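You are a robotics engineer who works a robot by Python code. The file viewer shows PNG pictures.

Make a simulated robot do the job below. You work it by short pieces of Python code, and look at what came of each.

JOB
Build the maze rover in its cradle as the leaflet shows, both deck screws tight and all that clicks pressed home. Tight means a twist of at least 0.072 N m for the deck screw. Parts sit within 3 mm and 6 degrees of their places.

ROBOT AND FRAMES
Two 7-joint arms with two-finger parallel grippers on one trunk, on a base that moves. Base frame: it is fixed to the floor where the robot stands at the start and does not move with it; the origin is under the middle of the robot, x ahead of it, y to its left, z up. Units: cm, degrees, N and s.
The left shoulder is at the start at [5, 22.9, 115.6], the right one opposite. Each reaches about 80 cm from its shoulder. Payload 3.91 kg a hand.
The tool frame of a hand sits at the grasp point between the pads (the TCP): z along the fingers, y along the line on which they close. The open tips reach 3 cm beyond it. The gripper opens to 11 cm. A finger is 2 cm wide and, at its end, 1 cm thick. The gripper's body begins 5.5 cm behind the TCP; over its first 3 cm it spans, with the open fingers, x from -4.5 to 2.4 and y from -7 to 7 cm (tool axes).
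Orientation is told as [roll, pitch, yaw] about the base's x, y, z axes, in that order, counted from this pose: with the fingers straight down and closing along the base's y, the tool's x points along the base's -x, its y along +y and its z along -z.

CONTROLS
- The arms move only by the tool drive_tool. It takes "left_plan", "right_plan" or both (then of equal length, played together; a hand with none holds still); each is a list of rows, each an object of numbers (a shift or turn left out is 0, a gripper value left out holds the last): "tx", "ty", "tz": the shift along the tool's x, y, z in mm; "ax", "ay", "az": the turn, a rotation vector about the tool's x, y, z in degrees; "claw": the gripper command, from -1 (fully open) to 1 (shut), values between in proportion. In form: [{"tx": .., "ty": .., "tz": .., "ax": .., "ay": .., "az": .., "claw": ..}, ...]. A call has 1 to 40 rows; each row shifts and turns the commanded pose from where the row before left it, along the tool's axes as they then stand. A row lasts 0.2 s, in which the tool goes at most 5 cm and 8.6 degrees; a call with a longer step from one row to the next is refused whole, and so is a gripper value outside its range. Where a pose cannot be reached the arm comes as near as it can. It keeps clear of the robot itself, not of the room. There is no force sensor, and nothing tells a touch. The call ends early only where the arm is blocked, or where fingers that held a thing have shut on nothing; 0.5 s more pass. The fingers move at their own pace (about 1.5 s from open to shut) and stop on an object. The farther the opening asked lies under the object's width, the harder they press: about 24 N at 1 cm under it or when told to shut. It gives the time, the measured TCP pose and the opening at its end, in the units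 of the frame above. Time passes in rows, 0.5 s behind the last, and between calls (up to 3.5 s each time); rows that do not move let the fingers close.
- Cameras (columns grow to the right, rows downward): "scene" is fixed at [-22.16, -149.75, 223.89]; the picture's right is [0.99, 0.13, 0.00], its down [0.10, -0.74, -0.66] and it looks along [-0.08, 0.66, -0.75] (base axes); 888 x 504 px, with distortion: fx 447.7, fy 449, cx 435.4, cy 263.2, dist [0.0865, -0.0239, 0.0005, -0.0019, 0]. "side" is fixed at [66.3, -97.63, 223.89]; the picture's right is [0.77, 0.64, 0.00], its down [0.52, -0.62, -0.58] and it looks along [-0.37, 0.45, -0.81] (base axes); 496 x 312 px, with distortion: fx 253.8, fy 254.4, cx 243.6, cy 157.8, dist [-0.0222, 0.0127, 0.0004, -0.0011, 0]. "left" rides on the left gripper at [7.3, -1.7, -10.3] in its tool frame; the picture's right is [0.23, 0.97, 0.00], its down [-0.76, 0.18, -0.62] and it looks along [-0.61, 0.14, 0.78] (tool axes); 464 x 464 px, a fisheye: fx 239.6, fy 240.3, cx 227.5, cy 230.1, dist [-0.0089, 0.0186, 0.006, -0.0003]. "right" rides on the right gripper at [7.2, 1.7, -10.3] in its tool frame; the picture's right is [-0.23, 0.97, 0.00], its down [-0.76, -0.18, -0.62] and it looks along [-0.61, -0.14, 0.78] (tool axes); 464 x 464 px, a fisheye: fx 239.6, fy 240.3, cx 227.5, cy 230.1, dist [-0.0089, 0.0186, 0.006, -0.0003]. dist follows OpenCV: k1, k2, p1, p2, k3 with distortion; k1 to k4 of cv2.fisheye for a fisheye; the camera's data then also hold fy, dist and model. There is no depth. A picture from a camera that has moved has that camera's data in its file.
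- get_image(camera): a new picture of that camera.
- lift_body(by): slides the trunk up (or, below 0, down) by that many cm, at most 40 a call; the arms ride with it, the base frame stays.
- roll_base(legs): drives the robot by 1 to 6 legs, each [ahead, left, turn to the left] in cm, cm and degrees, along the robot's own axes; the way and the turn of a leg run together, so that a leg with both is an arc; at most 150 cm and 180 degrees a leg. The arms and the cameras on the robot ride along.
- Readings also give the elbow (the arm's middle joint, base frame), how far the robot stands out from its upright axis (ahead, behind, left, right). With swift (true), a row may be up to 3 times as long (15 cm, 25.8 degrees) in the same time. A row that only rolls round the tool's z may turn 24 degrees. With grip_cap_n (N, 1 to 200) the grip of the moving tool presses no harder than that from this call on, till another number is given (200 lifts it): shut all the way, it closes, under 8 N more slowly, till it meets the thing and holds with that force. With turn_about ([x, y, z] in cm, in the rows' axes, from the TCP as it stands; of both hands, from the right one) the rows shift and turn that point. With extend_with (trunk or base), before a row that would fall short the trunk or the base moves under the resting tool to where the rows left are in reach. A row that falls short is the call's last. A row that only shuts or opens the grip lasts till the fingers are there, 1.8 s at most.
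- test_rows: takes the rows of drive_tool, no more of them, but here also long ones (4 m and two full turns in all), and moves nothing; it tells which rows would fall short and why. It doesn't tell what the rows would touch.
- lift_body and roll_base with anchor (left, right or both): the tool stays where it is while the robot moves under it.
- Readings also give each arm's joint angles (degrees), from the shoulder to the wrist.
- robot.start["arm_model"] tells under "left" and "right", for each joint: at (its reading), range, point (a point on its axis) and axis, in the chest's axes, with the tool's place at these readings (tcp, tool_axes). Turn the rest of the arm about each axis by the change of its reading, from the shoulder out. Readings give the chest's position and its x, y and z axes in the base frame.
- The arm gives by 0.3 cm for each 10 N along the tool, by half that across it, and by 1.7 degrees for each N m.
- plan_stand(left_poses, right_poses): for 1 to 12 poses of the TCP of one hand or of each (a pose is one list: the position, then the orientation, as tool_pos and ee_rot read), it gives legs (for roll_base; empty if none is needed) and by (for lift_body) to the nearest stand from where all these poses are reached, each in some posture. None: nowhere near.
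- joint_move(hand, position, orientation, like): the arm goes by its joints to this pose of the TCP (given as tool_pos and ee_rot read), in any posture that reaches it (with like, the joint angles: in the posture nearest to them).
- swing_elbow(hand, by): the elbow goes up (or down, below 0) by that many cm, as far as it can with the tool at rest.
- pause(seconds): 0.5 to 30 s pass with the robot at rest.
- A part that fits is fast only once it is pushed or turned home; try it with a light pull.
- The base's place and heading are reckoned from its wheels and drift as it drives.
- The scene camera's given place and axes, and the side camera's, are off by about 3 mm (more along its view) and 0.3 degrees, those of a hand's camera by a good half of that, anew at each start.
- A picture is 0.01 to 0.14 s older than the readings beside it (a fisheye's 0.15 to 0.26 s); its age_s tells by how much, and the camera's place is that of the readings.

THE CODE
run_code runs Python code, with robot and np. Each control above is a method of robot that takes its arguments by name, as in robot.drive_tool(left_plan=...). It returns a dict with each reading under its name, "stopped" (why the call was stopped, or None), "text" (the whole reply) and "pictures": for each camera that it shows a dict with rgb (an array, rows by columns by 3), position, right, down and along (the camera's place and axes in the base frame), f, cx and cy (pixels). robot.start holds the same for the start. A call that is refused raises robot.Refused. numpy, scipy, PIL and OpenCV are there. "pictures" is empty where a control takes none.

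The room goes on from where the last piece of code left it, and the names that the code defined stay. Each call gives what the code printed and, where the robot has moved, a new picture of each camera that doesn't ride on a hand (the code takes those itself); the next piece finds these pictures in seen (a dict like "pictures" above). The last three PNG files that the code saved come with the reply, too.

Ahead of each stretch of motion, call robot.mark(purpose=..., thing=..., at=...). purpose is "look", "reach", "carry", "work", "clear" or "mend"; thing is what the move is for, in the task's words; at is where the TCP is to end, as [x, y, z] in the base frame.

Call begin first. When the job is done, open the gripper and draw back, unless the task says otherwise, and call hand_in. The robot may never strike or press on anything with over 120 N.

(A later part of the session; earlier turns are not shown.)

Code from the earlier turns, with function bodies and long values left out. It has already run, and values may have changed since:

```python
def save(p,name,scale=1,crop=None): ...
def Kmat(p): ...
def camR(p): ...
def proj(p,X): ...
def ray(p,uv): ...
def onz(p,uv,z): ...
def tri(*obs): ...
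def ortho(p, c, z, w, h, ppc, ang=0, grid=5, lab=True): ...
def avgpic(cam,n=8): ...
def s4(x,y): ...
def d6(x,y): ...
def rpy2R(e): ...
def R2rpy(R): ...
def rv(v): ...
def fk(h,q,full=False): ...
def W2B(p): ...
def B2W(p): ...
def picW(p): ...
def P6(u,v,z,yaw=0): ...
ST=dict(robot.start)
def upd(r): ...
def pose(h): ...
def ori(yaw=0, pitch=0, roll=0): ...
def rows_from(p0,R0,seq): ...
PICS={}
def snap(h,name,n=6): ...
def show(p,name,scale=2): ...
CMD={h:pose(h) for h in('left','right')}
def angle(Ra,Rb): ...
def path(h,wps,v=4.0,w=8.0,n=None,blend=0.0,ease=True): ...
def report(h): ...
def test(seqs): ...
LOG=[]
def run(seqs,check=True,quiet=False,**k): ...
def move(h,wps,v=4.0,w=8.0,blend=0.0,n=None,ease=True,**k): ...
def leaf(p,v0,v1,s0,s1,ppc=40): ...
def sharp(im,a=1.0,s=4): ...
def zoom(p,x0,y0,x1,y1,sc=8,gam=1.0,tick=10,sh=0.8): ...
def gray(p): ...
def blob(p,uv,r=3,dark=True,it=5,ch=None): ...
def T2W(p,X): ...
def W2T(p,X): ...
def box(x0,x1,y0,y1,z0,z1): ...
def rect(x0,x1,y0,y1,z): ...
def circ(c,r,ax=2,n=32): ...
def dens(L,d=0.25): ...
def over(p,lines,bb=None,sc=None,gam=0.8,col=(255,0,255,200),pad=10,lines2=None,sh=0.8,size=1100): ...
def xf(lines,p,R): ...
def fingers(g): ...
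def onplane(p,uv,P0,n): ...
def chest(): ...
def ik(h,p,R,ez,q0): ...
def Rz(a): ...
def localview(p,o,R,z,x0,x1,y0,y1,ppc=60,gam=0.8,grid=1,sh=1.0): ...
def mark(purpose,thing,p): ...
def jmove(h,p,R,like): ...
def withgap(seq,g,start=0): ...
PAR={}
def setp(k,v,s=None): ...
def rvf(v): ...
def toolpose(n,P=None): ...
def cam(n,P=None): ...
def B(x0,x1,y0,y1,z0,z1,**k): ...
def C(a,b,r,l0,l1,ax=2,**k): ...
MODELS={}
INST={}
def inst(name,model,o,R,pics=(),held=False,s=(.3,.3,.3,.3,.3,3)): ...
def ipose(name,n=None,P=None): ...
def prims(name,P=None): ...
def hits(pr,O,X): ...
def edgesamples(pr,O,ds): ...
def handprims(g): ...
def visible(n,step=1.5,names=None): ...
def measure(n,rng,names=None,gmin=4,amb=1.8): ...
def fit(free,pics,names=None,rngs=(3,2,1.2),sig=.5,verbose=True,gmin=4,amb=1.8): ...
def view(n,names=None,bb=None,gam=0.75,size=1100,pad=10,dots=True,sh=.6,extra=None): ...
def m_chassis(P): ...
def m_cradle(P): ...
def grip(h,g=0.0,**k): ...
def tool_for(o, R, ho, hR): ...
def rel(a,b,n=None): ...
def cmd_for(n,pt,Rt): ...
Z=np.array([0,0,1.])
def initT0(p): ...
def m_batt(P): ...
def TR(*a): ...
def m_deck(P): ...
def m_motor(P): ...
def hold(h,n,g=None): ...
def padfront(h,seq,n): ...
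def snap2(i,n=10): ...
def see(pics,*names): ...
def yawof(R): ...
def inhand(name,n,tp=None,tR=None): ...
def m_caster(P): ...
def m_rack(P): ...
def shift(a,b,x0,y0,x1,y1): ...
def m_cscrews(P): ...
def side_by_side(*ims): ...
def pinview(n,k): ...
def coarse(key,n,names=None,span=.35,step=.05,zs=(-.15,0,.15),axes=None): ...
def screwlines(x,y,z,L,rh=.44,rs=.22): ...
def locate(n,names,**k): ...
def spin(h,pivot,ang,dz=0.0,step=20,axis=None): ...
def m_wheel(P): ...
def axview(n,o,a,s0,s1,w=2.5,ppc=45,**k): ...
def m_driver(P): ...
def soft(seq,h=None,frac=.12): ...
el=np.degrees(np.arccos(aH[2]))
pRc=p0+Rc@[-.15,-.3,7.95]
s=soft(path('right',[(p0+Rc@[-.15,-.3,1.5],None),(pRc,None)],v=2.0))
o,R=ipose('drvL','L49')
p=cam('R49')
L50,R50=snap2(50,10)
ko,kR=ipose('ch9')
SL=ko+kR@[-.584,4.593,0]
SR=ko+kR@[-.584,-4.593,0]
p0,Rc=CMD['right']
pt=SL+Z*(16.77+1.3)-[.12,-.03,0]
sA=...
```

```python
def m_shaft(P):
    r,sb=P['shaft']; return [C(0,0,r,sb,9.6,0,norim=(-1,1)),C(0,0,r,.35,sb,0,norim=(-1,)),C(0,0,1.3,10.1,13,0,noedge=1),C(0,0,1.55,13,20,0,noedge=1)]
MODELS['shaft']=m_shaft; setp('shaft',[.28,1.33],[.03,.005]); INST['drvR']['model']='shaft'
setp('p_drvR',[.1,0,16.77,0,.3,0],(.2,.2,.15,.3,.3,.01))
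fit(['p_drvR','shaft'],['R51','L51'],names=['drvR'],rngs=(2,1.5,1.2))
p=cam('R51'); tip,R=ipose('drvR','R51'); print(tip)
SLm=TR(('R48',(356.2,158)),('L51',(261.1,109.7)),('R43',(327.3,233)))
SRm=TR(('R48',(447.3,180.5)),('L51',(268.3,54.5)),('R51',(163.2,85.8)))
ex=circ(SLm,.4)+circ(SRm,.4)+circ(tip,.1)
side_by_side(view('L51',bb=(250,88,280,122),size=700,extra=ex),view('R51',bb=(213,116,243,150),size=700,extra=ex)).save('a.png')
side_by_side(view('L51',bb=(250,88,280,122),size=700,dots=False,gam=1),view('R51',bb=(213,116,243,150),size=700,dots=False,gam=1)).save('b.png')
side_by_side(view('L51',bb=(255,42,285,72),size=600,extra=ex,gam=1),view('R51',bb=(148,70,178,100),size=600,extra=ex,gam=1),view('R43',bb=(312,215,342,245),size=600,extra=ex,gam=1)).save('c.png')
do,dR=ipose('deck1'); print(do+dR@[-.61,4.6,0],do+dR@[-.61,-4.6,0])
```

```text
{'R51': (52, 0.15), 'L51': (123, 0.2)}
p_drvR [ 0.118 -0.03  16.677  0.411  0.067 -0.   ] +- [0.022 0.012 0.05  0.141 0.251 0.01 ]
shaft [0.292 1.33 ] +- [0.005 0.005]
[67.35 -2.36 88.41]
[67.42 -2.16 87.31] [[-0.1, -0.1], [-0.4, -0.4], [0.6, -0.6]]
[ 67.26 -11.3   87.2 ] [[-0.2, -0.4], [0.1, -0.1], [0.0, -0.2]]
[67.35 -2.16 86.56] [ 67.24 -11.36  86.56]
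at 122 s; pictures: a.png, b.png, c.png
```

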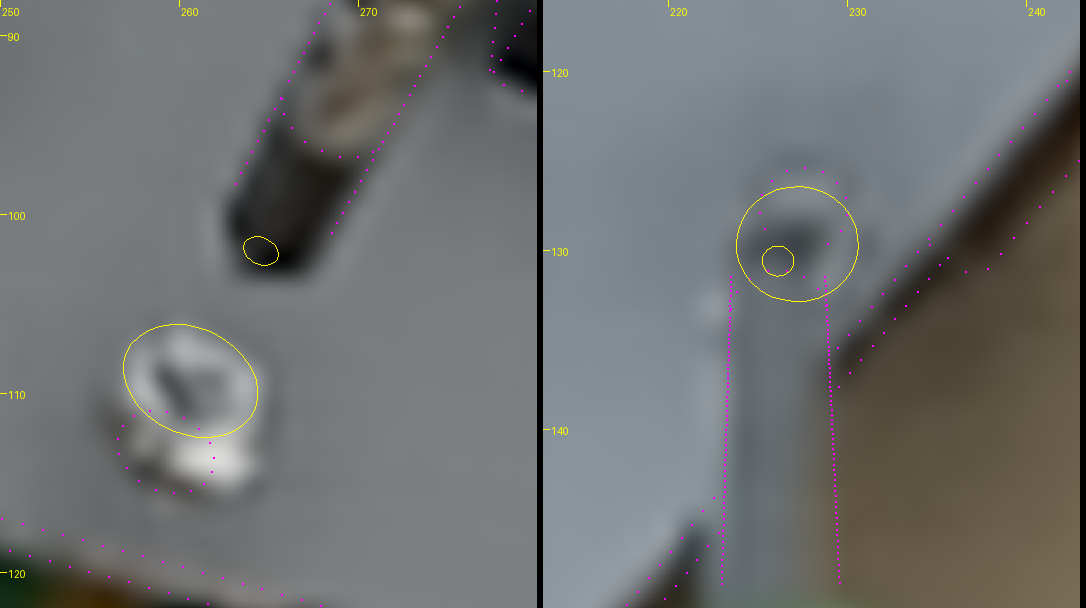

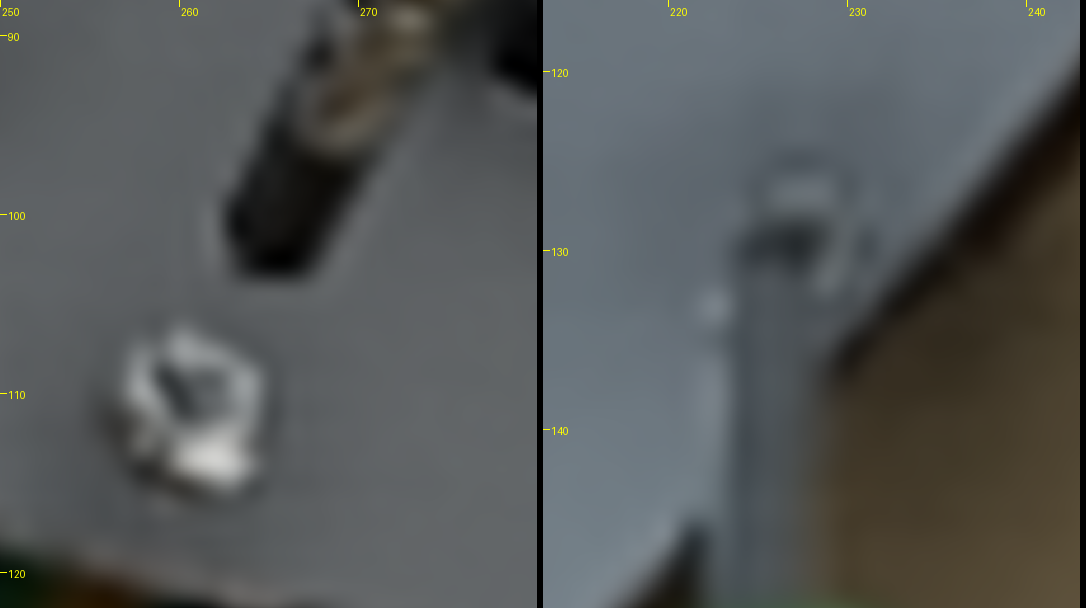

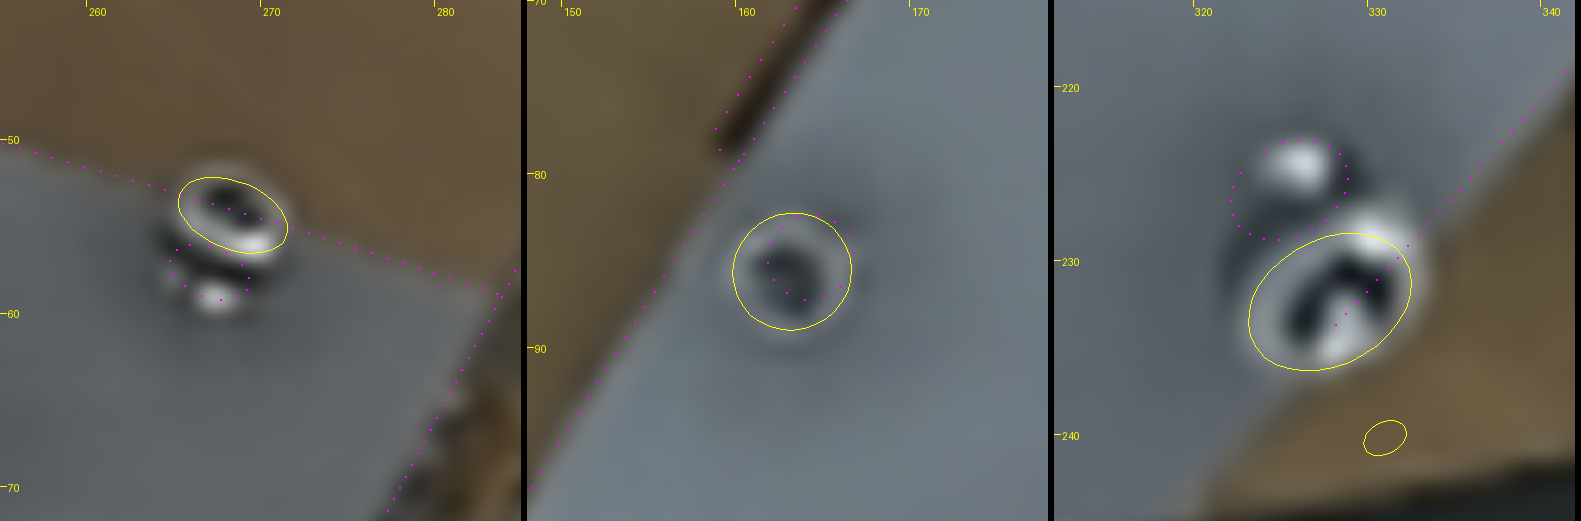

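```python
TIP=np.array([.118,-.03,16.72]); SL=np.array([67.39,-2.15,87.23]); SR=np.array([67.26,-11.32,87.21])
tp,tR=toolpose('R51'); Rc=CMD['right'][1]; pc=CMD['right'][0]+(SL-(tp+tR@TIP)); print(pc-CMD['right'][0])
mark('work','the first deck screw',pc-Z*.3)
run({'right':[(pc+Z*d,Rc) for d in (.8,.45,.15,-.1,-.3,-.3)]})
def drvcheck(i,S,save=None,bbL=None,full=True):
    a,b=snap2(i,12); l,r=f'L{i}',f'R{i}'
    see(l+' '+r,'cradle','deck1','ch9','w1','cas1','drvR'); INST['drvR']['via'][l]=r
    for n in(l,r): locate(n,['cradle','w1'],verbose=False)
    fit(['d_'+l,'d_'+r,'p_deck1'],[l,r],names=['cradle','w1','deck1'],rngs=(2,1.2),verbose=False)
    tp,tR=toolpose(r); t=tp+tR@TIP; c=PICS[r]['cmd']; print('tip',t,'rel screw',t-S,'true-cmd',tp-c[0],'tip true-cmd',t-(c[0]+c[1]@TIP),'deck',PAR['p_deck1'])
    u=proj(cam(l),S).round(); bb=np.r_[u-[13,19],u+[17,11]]
    ims=[view(l,bb=bb,size=620,extra=circ(t,.1),gam=.9),view(l,bb=bb,size=620,dots=False,gam=1),view(r,bb=(213,116,243,146),size=620,gam=.9)]
    if save: side_by_side(*ims).save(save)
    return t
drvcheck(52,SL,'a.png')
```

```text
[ 0.04  0.21 -1.14]
t=123.6 right at [ 67.47  -1.85 104.16] rpy [ 0.   0.1 49.8] err [0.12 0.01 0.31] rot [-0.08  0.06 -0.2 ] gap 2.93 q [93.1, 18.6, -79.7, 106.1, -84.0, 100.0, -142.2] elbow [ 64.46 -31.43 117.65] chest z 115.68
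tip [67.42 -2.02 87.37] rel screw [0.03 0.13 0.14] true-cmd [ 0.13 -0.03  0.23] tip true-cmd [ 0.13 -0.05  0.23] deck [67.91 -6.75 86.59  0.04  0.01 -0.24]
at 124 s; pictures: scene, side, a.png
```

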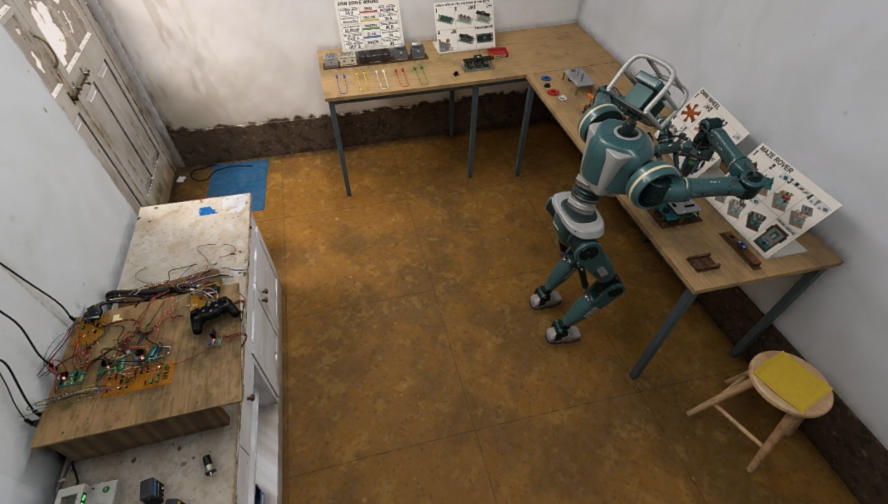

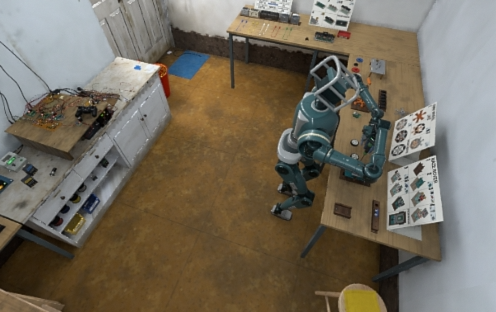

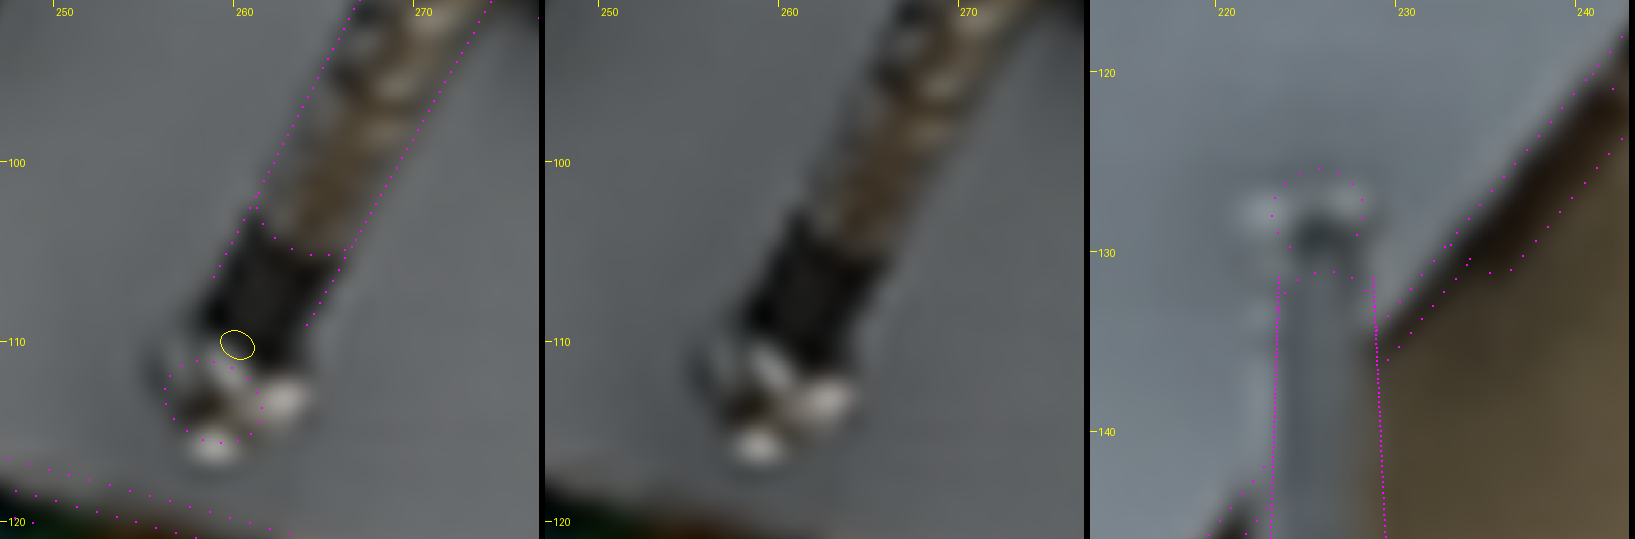

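```python
def addshift(seq,d,n=2): return [(x[0]+np.array(d)*min(1,(i+1)/n),x[1]) for i,x in enumerate(seq)]
s=addshift(spin('right',TIP,100,0,step=15),[-.02,-.11,.05])
run({'right':soft(s)+[s[-1]]},swift=True)
drvcheck(53,SL,'a.png')
```

```text
t=125.7 right at [ 67.43  -2.17 103.89] rpy [  0.2  -0.2 -50. ] err [ 0.05 -0.02 -0.01] rot [-0.02 -0.28  0.  ] gap 2.93 q [97.3, 19.7, -84.1, 106.7, -81.2, 96.0, -42.9] elbow [ 63.83 -32.   119.49] chest z 115.55
tip [67.5  -2.12 87.26] rel screw [0.11 0.03 0.03] true-cmd [ 0.15 -0.01  0.07] tip true-cmd [ 0.22 -0.04  0.07] deck [67.91 -6.76 86.58  0.05  0.04 -0.22]
at 126 s; pictures: scene, side, a.png
```

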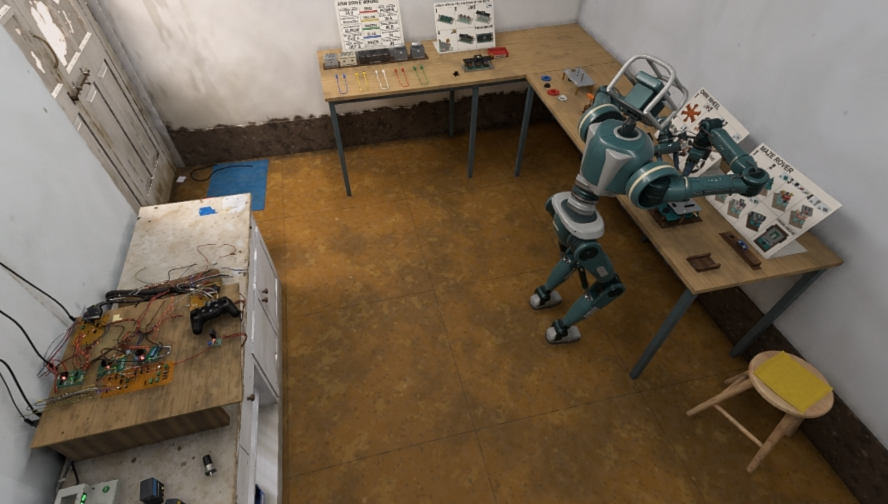

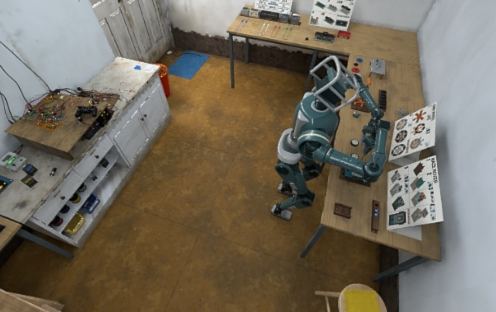

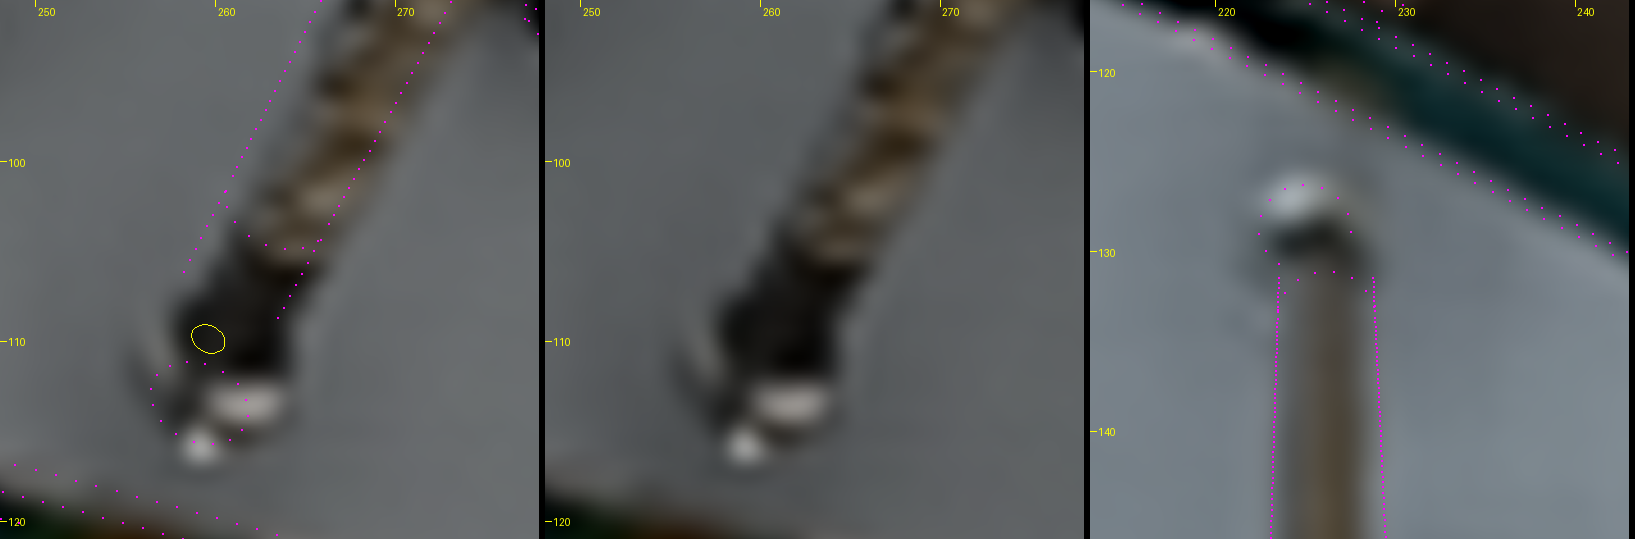

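```python
s=spin('right',TIP,200,-.08,step=20)
run({'right':soft(s)+[s[-1]]},swift=True)
drvcheck(54,SL,'a.png')
```

```text
t=128.4 right at [ 67.29  -2.05 103.99] rpy [ -0.1  -0.4 110.2] err [ 0.08 -0.07  0.17] rot [0.41 0.04 0.2 ] gap 2.93 q [107.7, 19.7, -95.7, 106.7, -73.7, 85.3, 154.8] elbow [ 62.65 -31.77 124.55] chest z 115.75
tip [67.34 -2.11 87.24] rel screw [-0.05  0.04  0.01] true-cmd [ 0.1  -0.1   0.13] tip true-cmd [ 0.06 -0.02  0.13] deck [67.91 -6.77 86.57  0.05  0.01 -0.34]
at 128 s; pictures: scene, side, a.png
```

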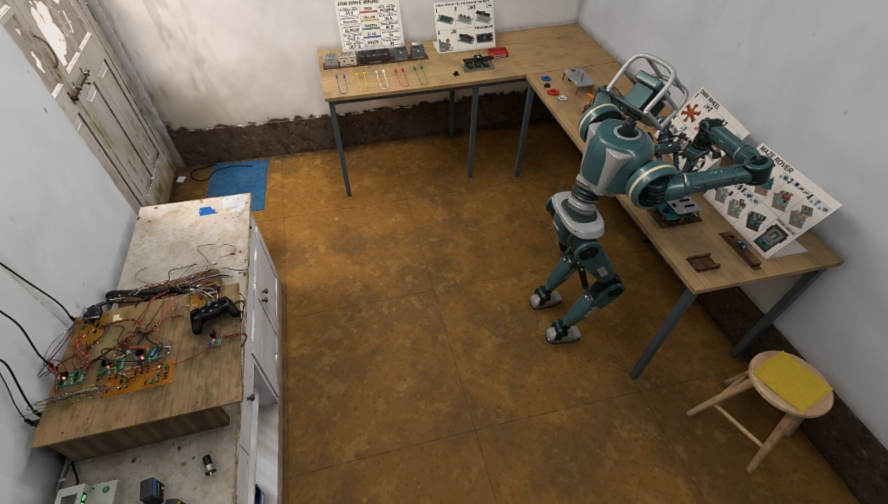

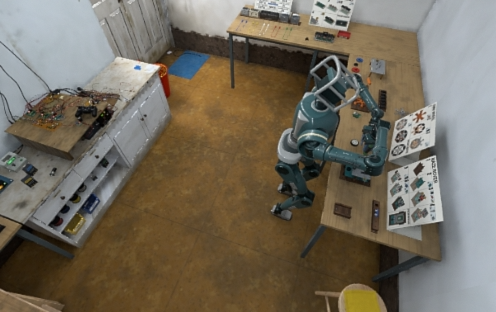

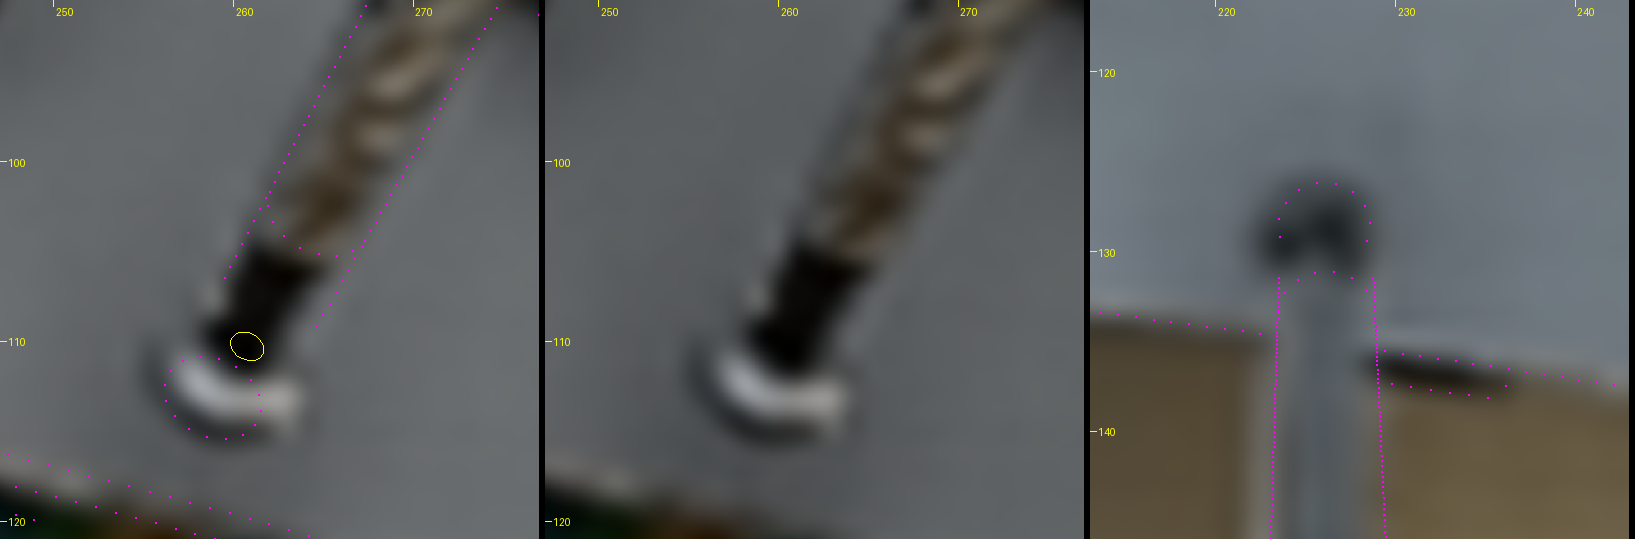

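```python
def rewind(ang,lift=.75):
    p0,R0=CMD['right']; keep=CMD['right']; pre=[(p0+Z*lift*.6,R0),(p0+Z*lift,R0)]
    CMD['right']=pre[-1]; s=spin('right',TIP,-ang,0,step=23); CMD['right']=keep; return pre+s
s=rewind(270)
run({'right':soft(s)+[s[-1]]},swift=True)
drvcheck(55,SL,'a.png')
side_by_side(*[zoom(PICS[n],248,96,274,122,16,1.0,5,sh=.6) for n in('L51','L52','L53','L55')]).save('b.png')
print(shift('L51','L55',200,70,252,98),shift('L51','L55',275,112,300,132))
```

```text
t=132.0 right at [ 67.54  -2.16 104.3 ] rpy [-0.   0.2 20.1] err [ 0.16 -0.15 -0.27] rot [-0.07  0.19  0.1 ] gap 2.93 q [94.0, 18.9, -80.2, 106.1, -83.1, 99.8, -112.5] elbow [ 64.12 -31.31 118.12] chest z 115.77
tip [67.36 -2.22 87.64] rel screw [-0.03 -0.07  0.41] true-cmd [ 0.12 -0.11 -0.22] tip true-cmd [ 0.08 -0.14 -0.22] deck [67.92 -6.76 86.58  0.07  0.03 -0.2 ]
([-0.09, 0.13], 0.997) ([-0.09, -0.04], 0.998)
at 132 s; pictures: scene, side, a.png, b.png
```

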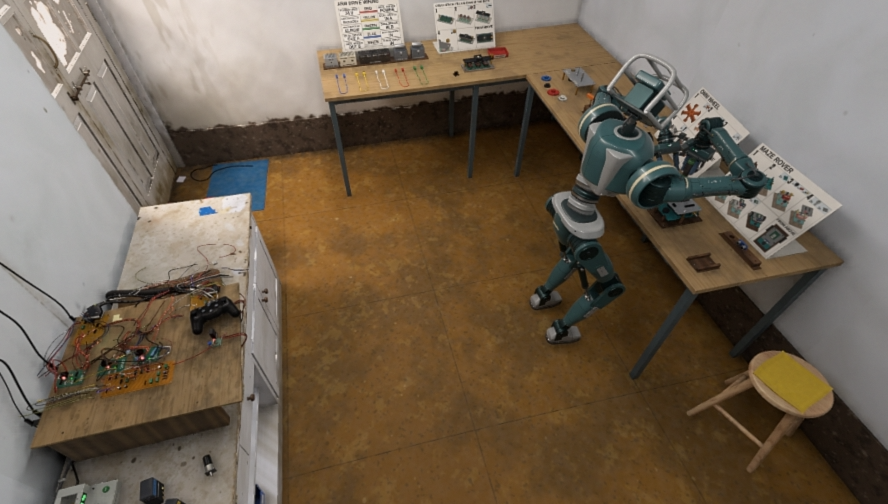

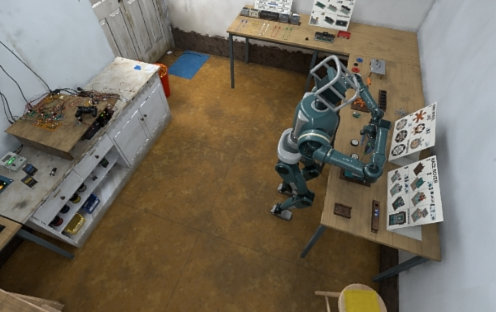

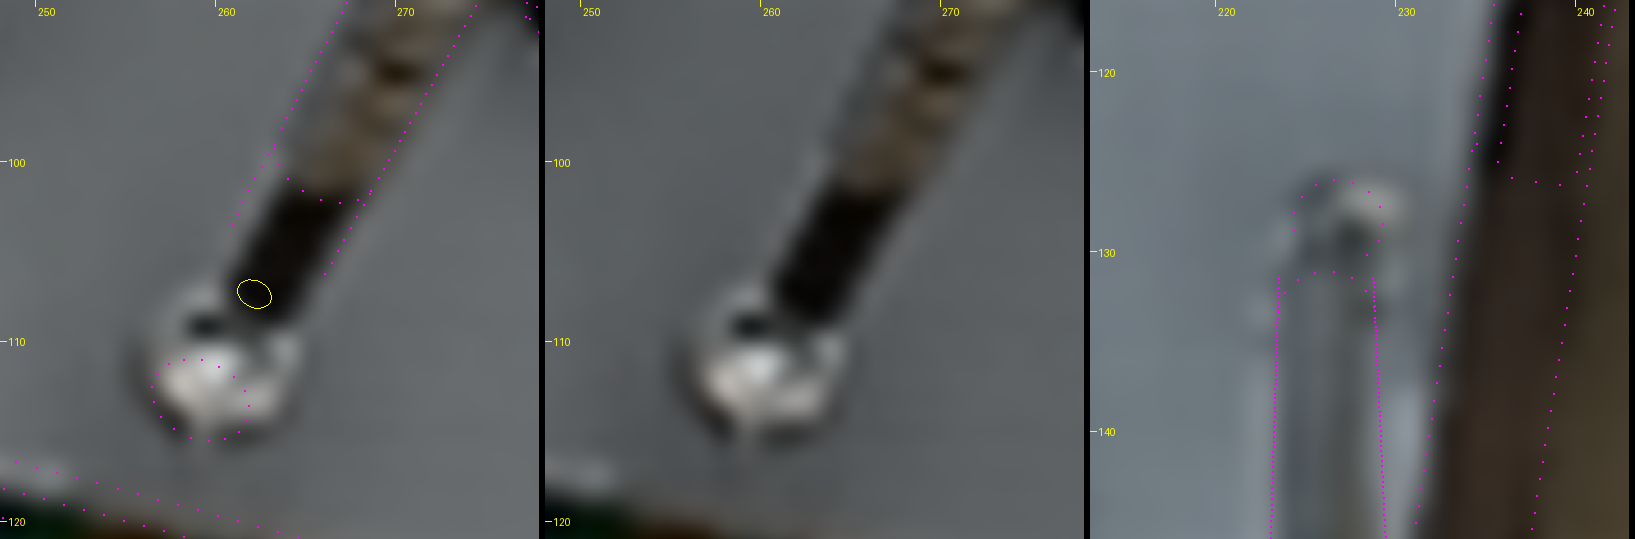

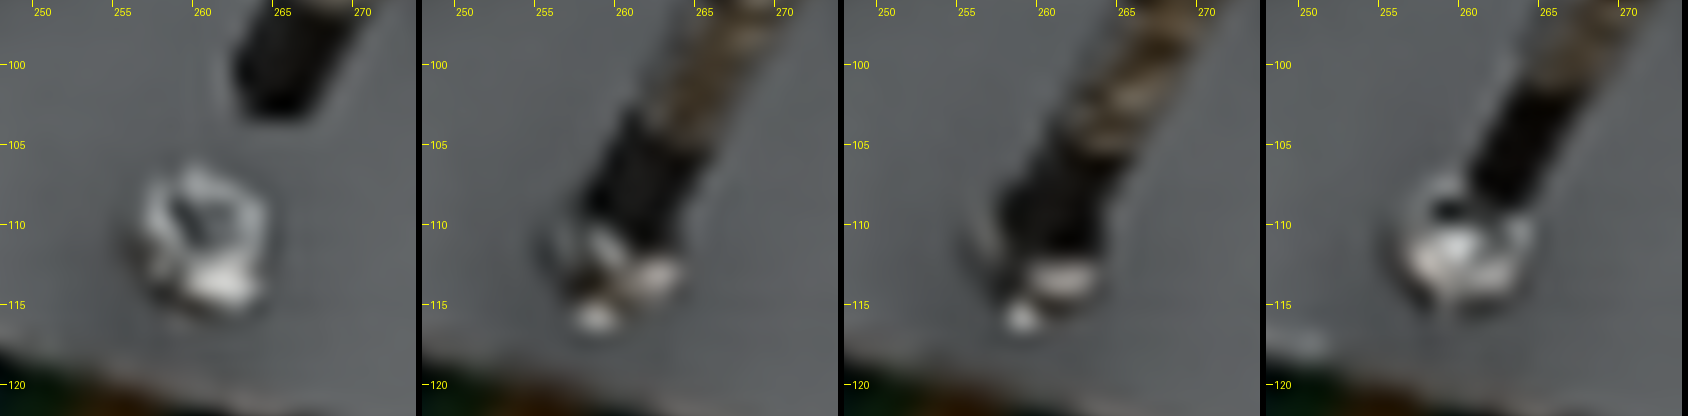

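```python
import inspect
print(CMD); print(pose('right')); print(pose('left'))
print({k:v for k,v in ST.items() if k not in('pictures','text')})
```

```text
{'left': (array([70., 11., 95.]), array([[-0.  , -1.  , -0.  ],
       [-0.71,  0.  , -0.71],
       [ 0.71, -0.  , -0.71]])), 'right': (array([ 67.38,  -2.01, 104.57]), array([[-0.94, -0.34,  0.  ],
       [-0.34,  0.94,  0.  ],
       [ 0.  ,  0.  , -1.  ]]))}
(array([ 67.54,  -2.16, 104.3 ]), array([[-0.94, -0.34, -0.  ],
       [-0.34,  0.94, -0.  ],
       [ 0.  ,  0.  , -1.  ]]))
(array([70.  , 10.93, 94.85]), array([[-0.  , -1.  , -0.  ],
       [-0.71,  0.  , -0.71],
       [ 0.71, -0.  , -0.71]]))
{'stopped': None, 't': 132.0, 'left_tool_pos': [61.25, 35.61, 94.85], 'left_ee_rot': [-0.2, 45.1, 111.0], 'left_finger_gap': 6.47, 'left_joint angles': [76.8, 59.5, -88.5, 115.6, -69.5, 48.2, -46.3], 'left_elbow': [31.26, 64.26, 111.78], 'right_tool_pos': [63.71, 22.52, 104.3], 'right_ee_rot': [0.0, 0.2, 41.4], 'right_finger_gap': 2.93, 'right_joint angles': [94.0, 18.9, -80.2, 106.1, -83.1, 99.8, -112.5], 'right_elbow': [71.11, -5.88, 118.12], 'trunk travel left (down, up)': [-37.6, 12.7], 'robot x, y, heading': [27.31, 10.78, 20.8], 'stands out': [45.8, 29.5, 54.8, 36.7], 'chest position': [27.63, 10.7, 115.77], 'chest axes': [[0.9357, 0.3529, -0.0001], [-0.3529, 0.9357, 0.0], [0.0001, 0.0, 1.0]], 'arm_model': {'left': {'at': [-13.78, 124.98, 39.22, 121.97, -50.13, 88.59, -132.13], 'range': [[-66.0, 170.0], [-23.0, 147.0], [-147.0, 147.0], [2.0, 144.0], [-164.0, 164.0], [-115.0, 115.0], [-172.0, 172.0]], 'point': [[5.0, 16.46, 0.0], [5.0, 22.9, 0.0], [6.27, 30.52, 5.18], [10.98, 47.58, 17.9], [18.58, 41.46, 18.94], [32.26, 26.34, 18.44], [32.26, 26.34, 12.94]], 'axis': [[0.0, -1.0, 0.0], [0.9712, 0.0, -0.2382],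 [-0.1365, -0.8194, -0.5568], [0.4629, 0.4441, -0.7671], [-0.6707, 0.7414, 0.0245], [0.7416, 0.6709, 0.0002], [-0.0002, 0.0, 1.0]], 'slides': [False, False, False, False, False, False, False], 'tcp': [32.27, 26.34, -0.56], 'tool_axes': [[-1.0, -0.0001, -0.0002], [-0.0001, 1.0, 0.0], [0.0002, 0.0, -1.0]]}, 'right': {'at': [92.93, 27.24, -76.12, 93.02, -86.49, 105.04, -113.44], 'range': [[-66.0, 170.0], [-23.0, 147.0], [-147.0, 147.0], [2.0, 144.0], [-164.0, 164.0], [-115.0, 115.0], [-172.0, 172.0]], 'point': [[5.0, -16.46, 0.0], [5.0, -22.9, 0.0], [13.26, -27.16, 0.42], [33.39, -35.36, 1.93], [38.9, -27.68, 4.54], [46.73, -9.6, 9.83], [46.73, -9.6, 4.33]], 'axis': [[0.0, -1.0, 0.0], [0.051, 0.0, -0.9987], [0.888, -0.4576, 0.0454], [-0.1592, -0.2133, 0.9639], [0.3842, 0.8861, 0.2595], [-0.9175, 0.3978, 0.0], [0.0, 0.0, -1.0]], 'slides': [False, False, False, False, False, False, False], 'tcp': [46.73, -9.6, -9.17], 'tool_axes': [[-1.0, 0.0, 0.0], [0.0, 1.0, 0.0], [0.0, 0.0, -1.0]]}}, "right joints allow a turn about the tool's z of": [290.0, -60.0], "left joints allow a turn about the tool's z of": [130.0, -260.0]}
at 132 s; pictures: none, as the robot has not moved
```

```python
t=drvcheck(56,SL,'a.png')
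from PIL import Image
side_by_side(Image.fromarray(PICS['L56']['rgb'].astype('uint8')).resize((928,928)),Image.fromarray(PICS['R56']['rgb'].astype('uint8')).resize((928,928))).save('b.png')
print(SL,SR, LOG[-6:])
```

```text
tip [67.36 -2.23 87.64] rel screw [-0.03 -0.08  0.41] true-cmd [ 0.12 -0.11 -0.22] tip true-cmd [ 0.08 -0.14 -0.22] deck [67.92 -6.76 86.58  0.06  0.04 -0.21]
[67.39 -2.15 87.23] [ 67.26 -11.32  87.21] [(115.6, 'left', (array([70., 11., 95.]), array([[-0.  , -1.  , -0.  ],
       [-0.71,  0.  , -0.71],
       [ 0.71, -0.  , -0.71]])), (array([70.08, 10.83, 94.89]), array([[-0.  , -1.  ,  0.  ],
       [-0.71,  0.  , -0.71],
       [ 0.71, -0.  , -0.71]])), 6.47), (122.3, 'right', (array([ 67.31,  -2.07, 105.29]), array([[-0.64, -0.77,  0.  ],
       [-0.77,  0.64,  0.  ],
       [-0.  ,  0.  , -1.  ]])), (array([ 67.51,  -2.24, 105.15]), array([[-0.64, -0.76, -0.  ],
       [-0.76,  0.64, -0.  ],
       [ 0.  ,  0.  , -1.  ]])), 2.93), (123.6, 'right', (array([ 67.35,  -1.86, 103.85]), array([[-0.64, -0.77,  0.  ],
       [-0.77,  0.64,  0.  ],
       [-0.  ,  0.  , -1.  ]])), (array([ 67.47,  -1.85, 104.16]), array([[-0.65, -0.76, -0.  ],
       [-0.76,  0.65, -0.  ],
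       [ 0.  , -0.  , -1.  ]])), 2.93), (125.7, 'right', (array([ 67.38,  -2.15, 103.9 ]), array([[-0.64,  0.77,  0.  ],
       [ 0.77,  0.64,  0.  ],
       [ 0.  ,  0.  , -1.  ]])), (array([ 67.43,  -2.17, 103.89]), array([[-0.64,  0.77,  0.  ],
       [ 0.77,  0.64, -0.  ],
       [-0.  ,  0.  , -1.  ]])), 2.93), (128.4, 'right', (array([ 67.21,  -1.98, 103.82]), array([[ 0.34, -0.94,  0.  ],
       [-0.94, -0.34,  0.  ],
       [ 0.  ,  0.  , -1.  ]])), (array([ 67.29,  -2.05, 103.99]), array([[ 0.35, -0.94, -0.  ],
       [-0.94, -0.35,  0.01],
       [-0.01, -0.  , -1.  ]])), 2.93), (132.0, 'right', (array([ 67.38,  -2.01, 104.57]), array([[-0.94, -0.34,  0.  ],
       [-0.34,  0.94,  0.  ],
       [ 0.  ,  0.  , -1.  ]])), (array([ 67.54,  -2.16, 104.3 ]), array([[-0.94, -0.34, -0.  ],
       [-0.34,  0.94, -0.  ],
       [ 0.  ,  0.  , -1.  ]])), 2.93)]
at 132 s; pictures: a.png, b.png
```

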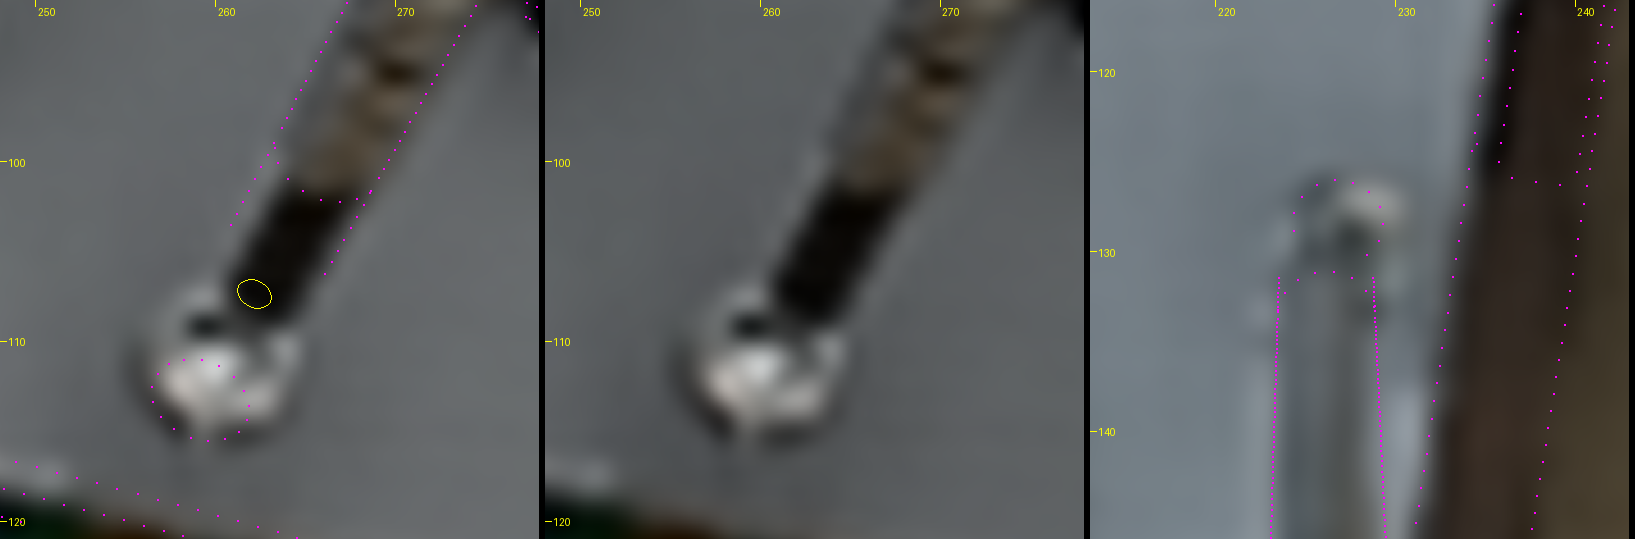

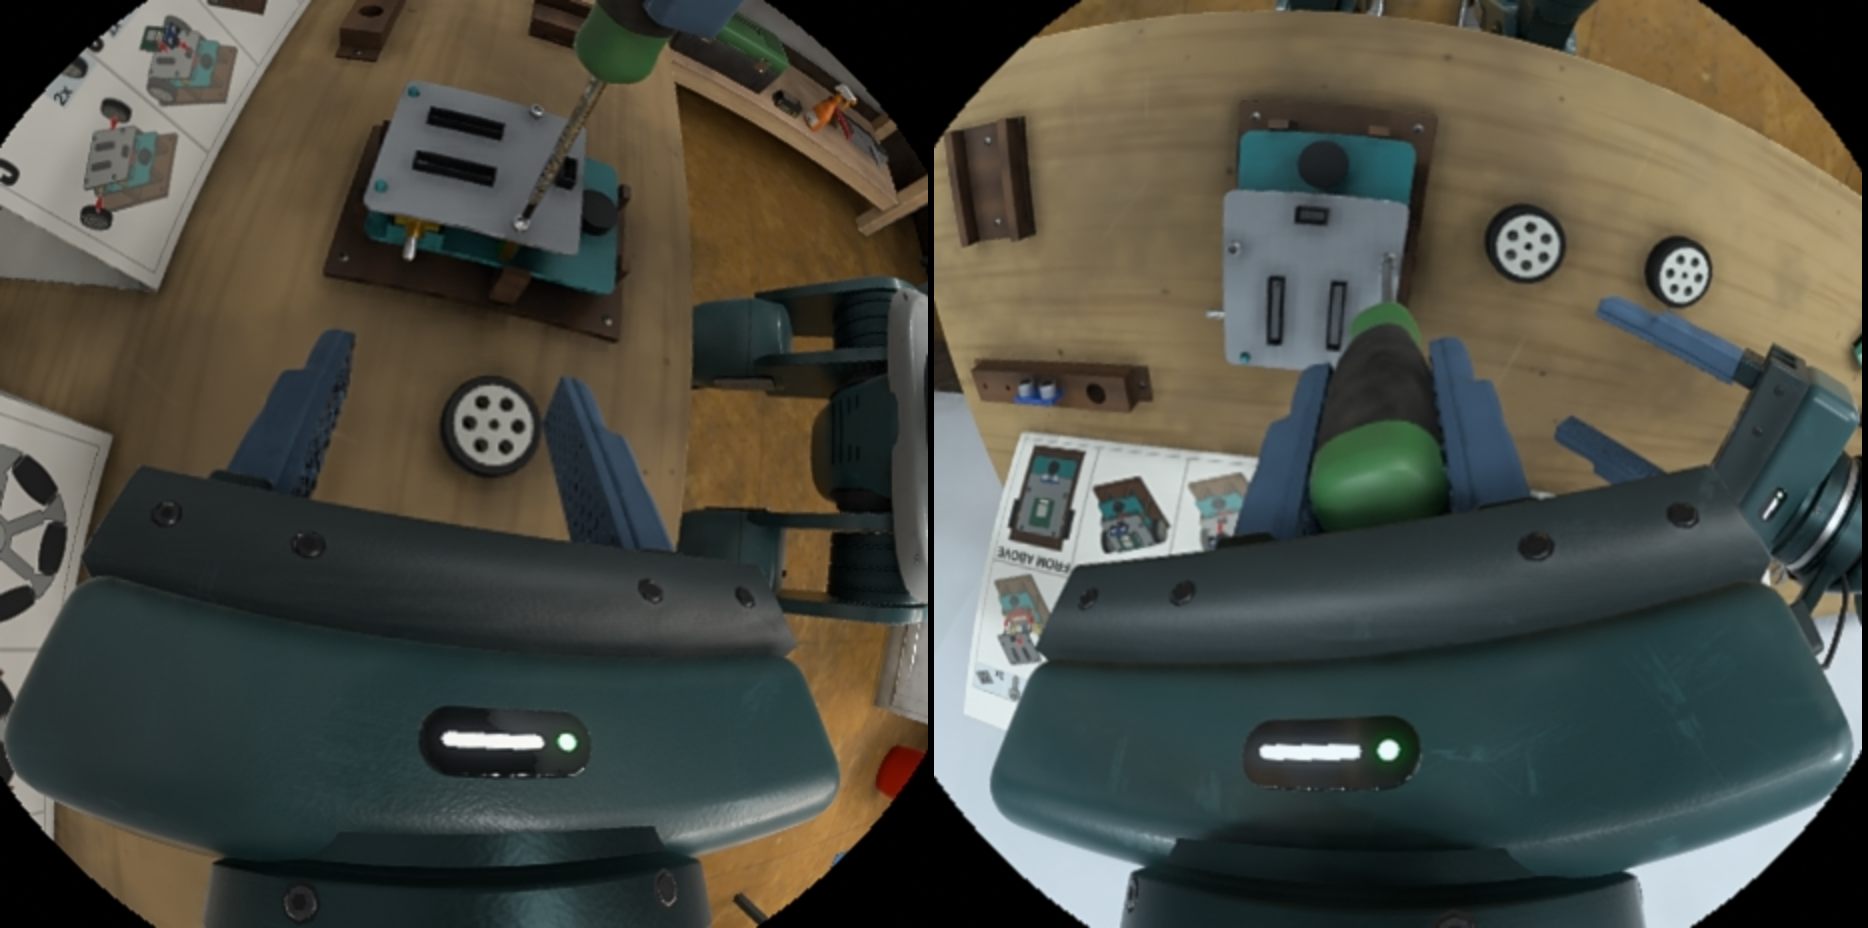

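```python
def stroke(down,ang,dz=-.06,d=(0,0,0)):
    keep=CMD['right']; p0,R0=keep; d=np.array(d,float)
    pre=[(p0+d-Z*down*.5,R0),(p0+d-Z*down,R0)]
    CMD['right']=pre[-1]; s=spin('right',TIP,ang,dz); CMD['right']=keep; return pre+s
s=stroke(.76,275,d=(0.02,.07,0))
mark('work','left deck screw',s[-1][0])
run({'right':soft(s)+[s[-1]]},swift=True)
t=drvcheck(57,SL,'a.png')
print(ST['right_joint angles'])
```

```text
t=135.9 right at [ 67.34  -1.88 103.83] rpy [  0.3  -0.3 105.3] err [0.1  0.03 0.08] rot [0.21 0.37 0.3 ] gap 2.93 q [105.8, 19.5, -93.7, 106.2, -74.9, 87.3, 160.0] elbow [ 62.99 -31.83 123.78] chest z 115.72
tip [67.35 -2.08 87.17] rel screw [-0.04  0.07 -0.06] true-cmd [ 0.15 -0.07  0.14] tip true-cmd [ 0.06 -0.07  0.14] deck [67.92 -6.75 86.58  0.02  0.01 -0.32]
[105.8, 19.5, -93.7, 106.2, -74.9, 87.3, 160.0]
at 136 s; pictures: scene, side, a.png
```

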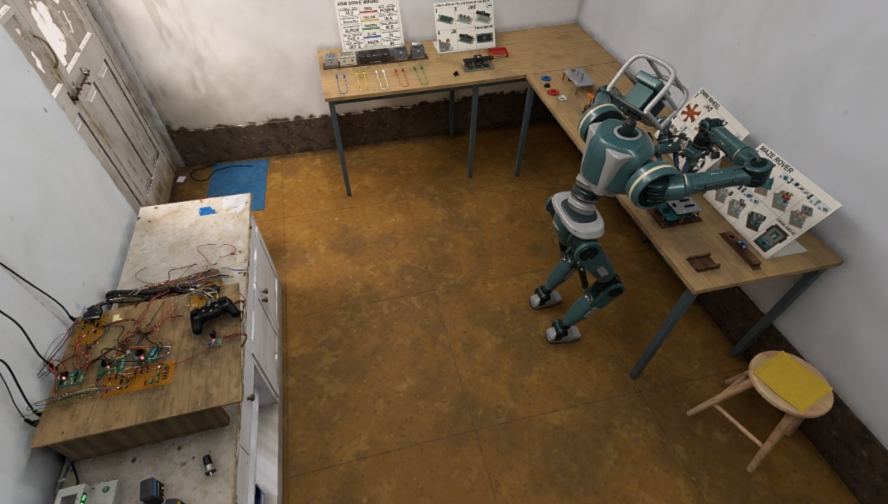

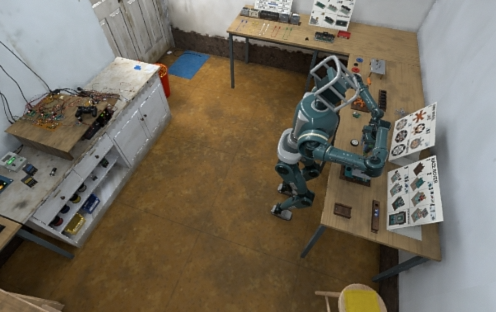

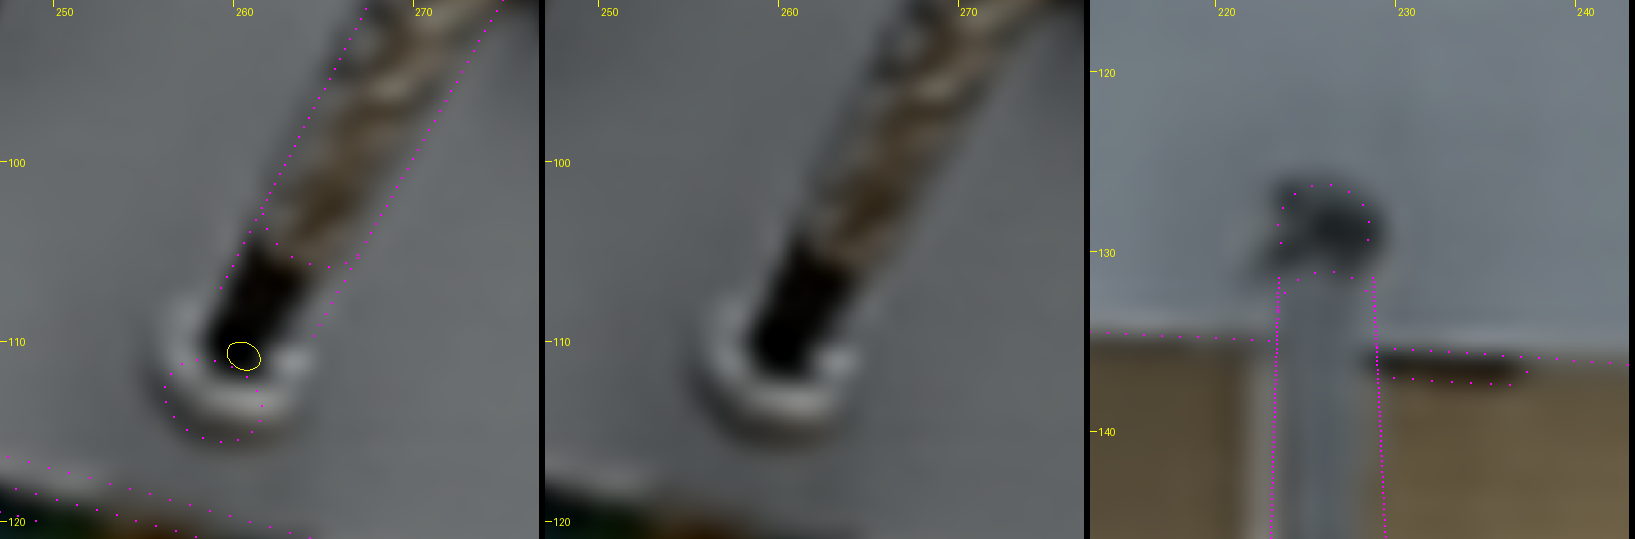

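```python
def cycle(back=275,ang=275,lift=.7,dz=-.06,d=(0,0,0)):
    keep=CMD['right']; a=rewind(back,lift); CMD['right']=a[-1]; b=stroke(lift,ang,dz,d); CMD['right']=keep; return a+b
s=cycle(); print(len(s))
mark('work','left deck screw',s[-1][0])
run({'right':soft(s)+[s[-1]]},swift=True)
t=drvcheck(58,SL,'a.png')
```

```text
32
t=142.8 right at [ 67.35  -1.91 103.78] rpy [  0.   -0.3 104.7] err [ 0.11 -0.01  0.09] rot [ 0.29  0.08 -0.3 ] gap 2.93 q [104.5, 19.6, -92.3, 106.6, -76.1, 88.4, 161.2] elbow [ 62.78 -31.83 123.21] chest z 115.7
tip [67.36 -2.54 87.12] rel screw [-0.03 -0.39 -0.11] true-cmd [ 0.1  -0.51  0.14] tip true-cmd [ 0.07 -0.52  0.14] deck [67.92 -6.68 86.64  0.05  0.02 -0.32]
at 143 s; pictures: scene, side, a.png
```

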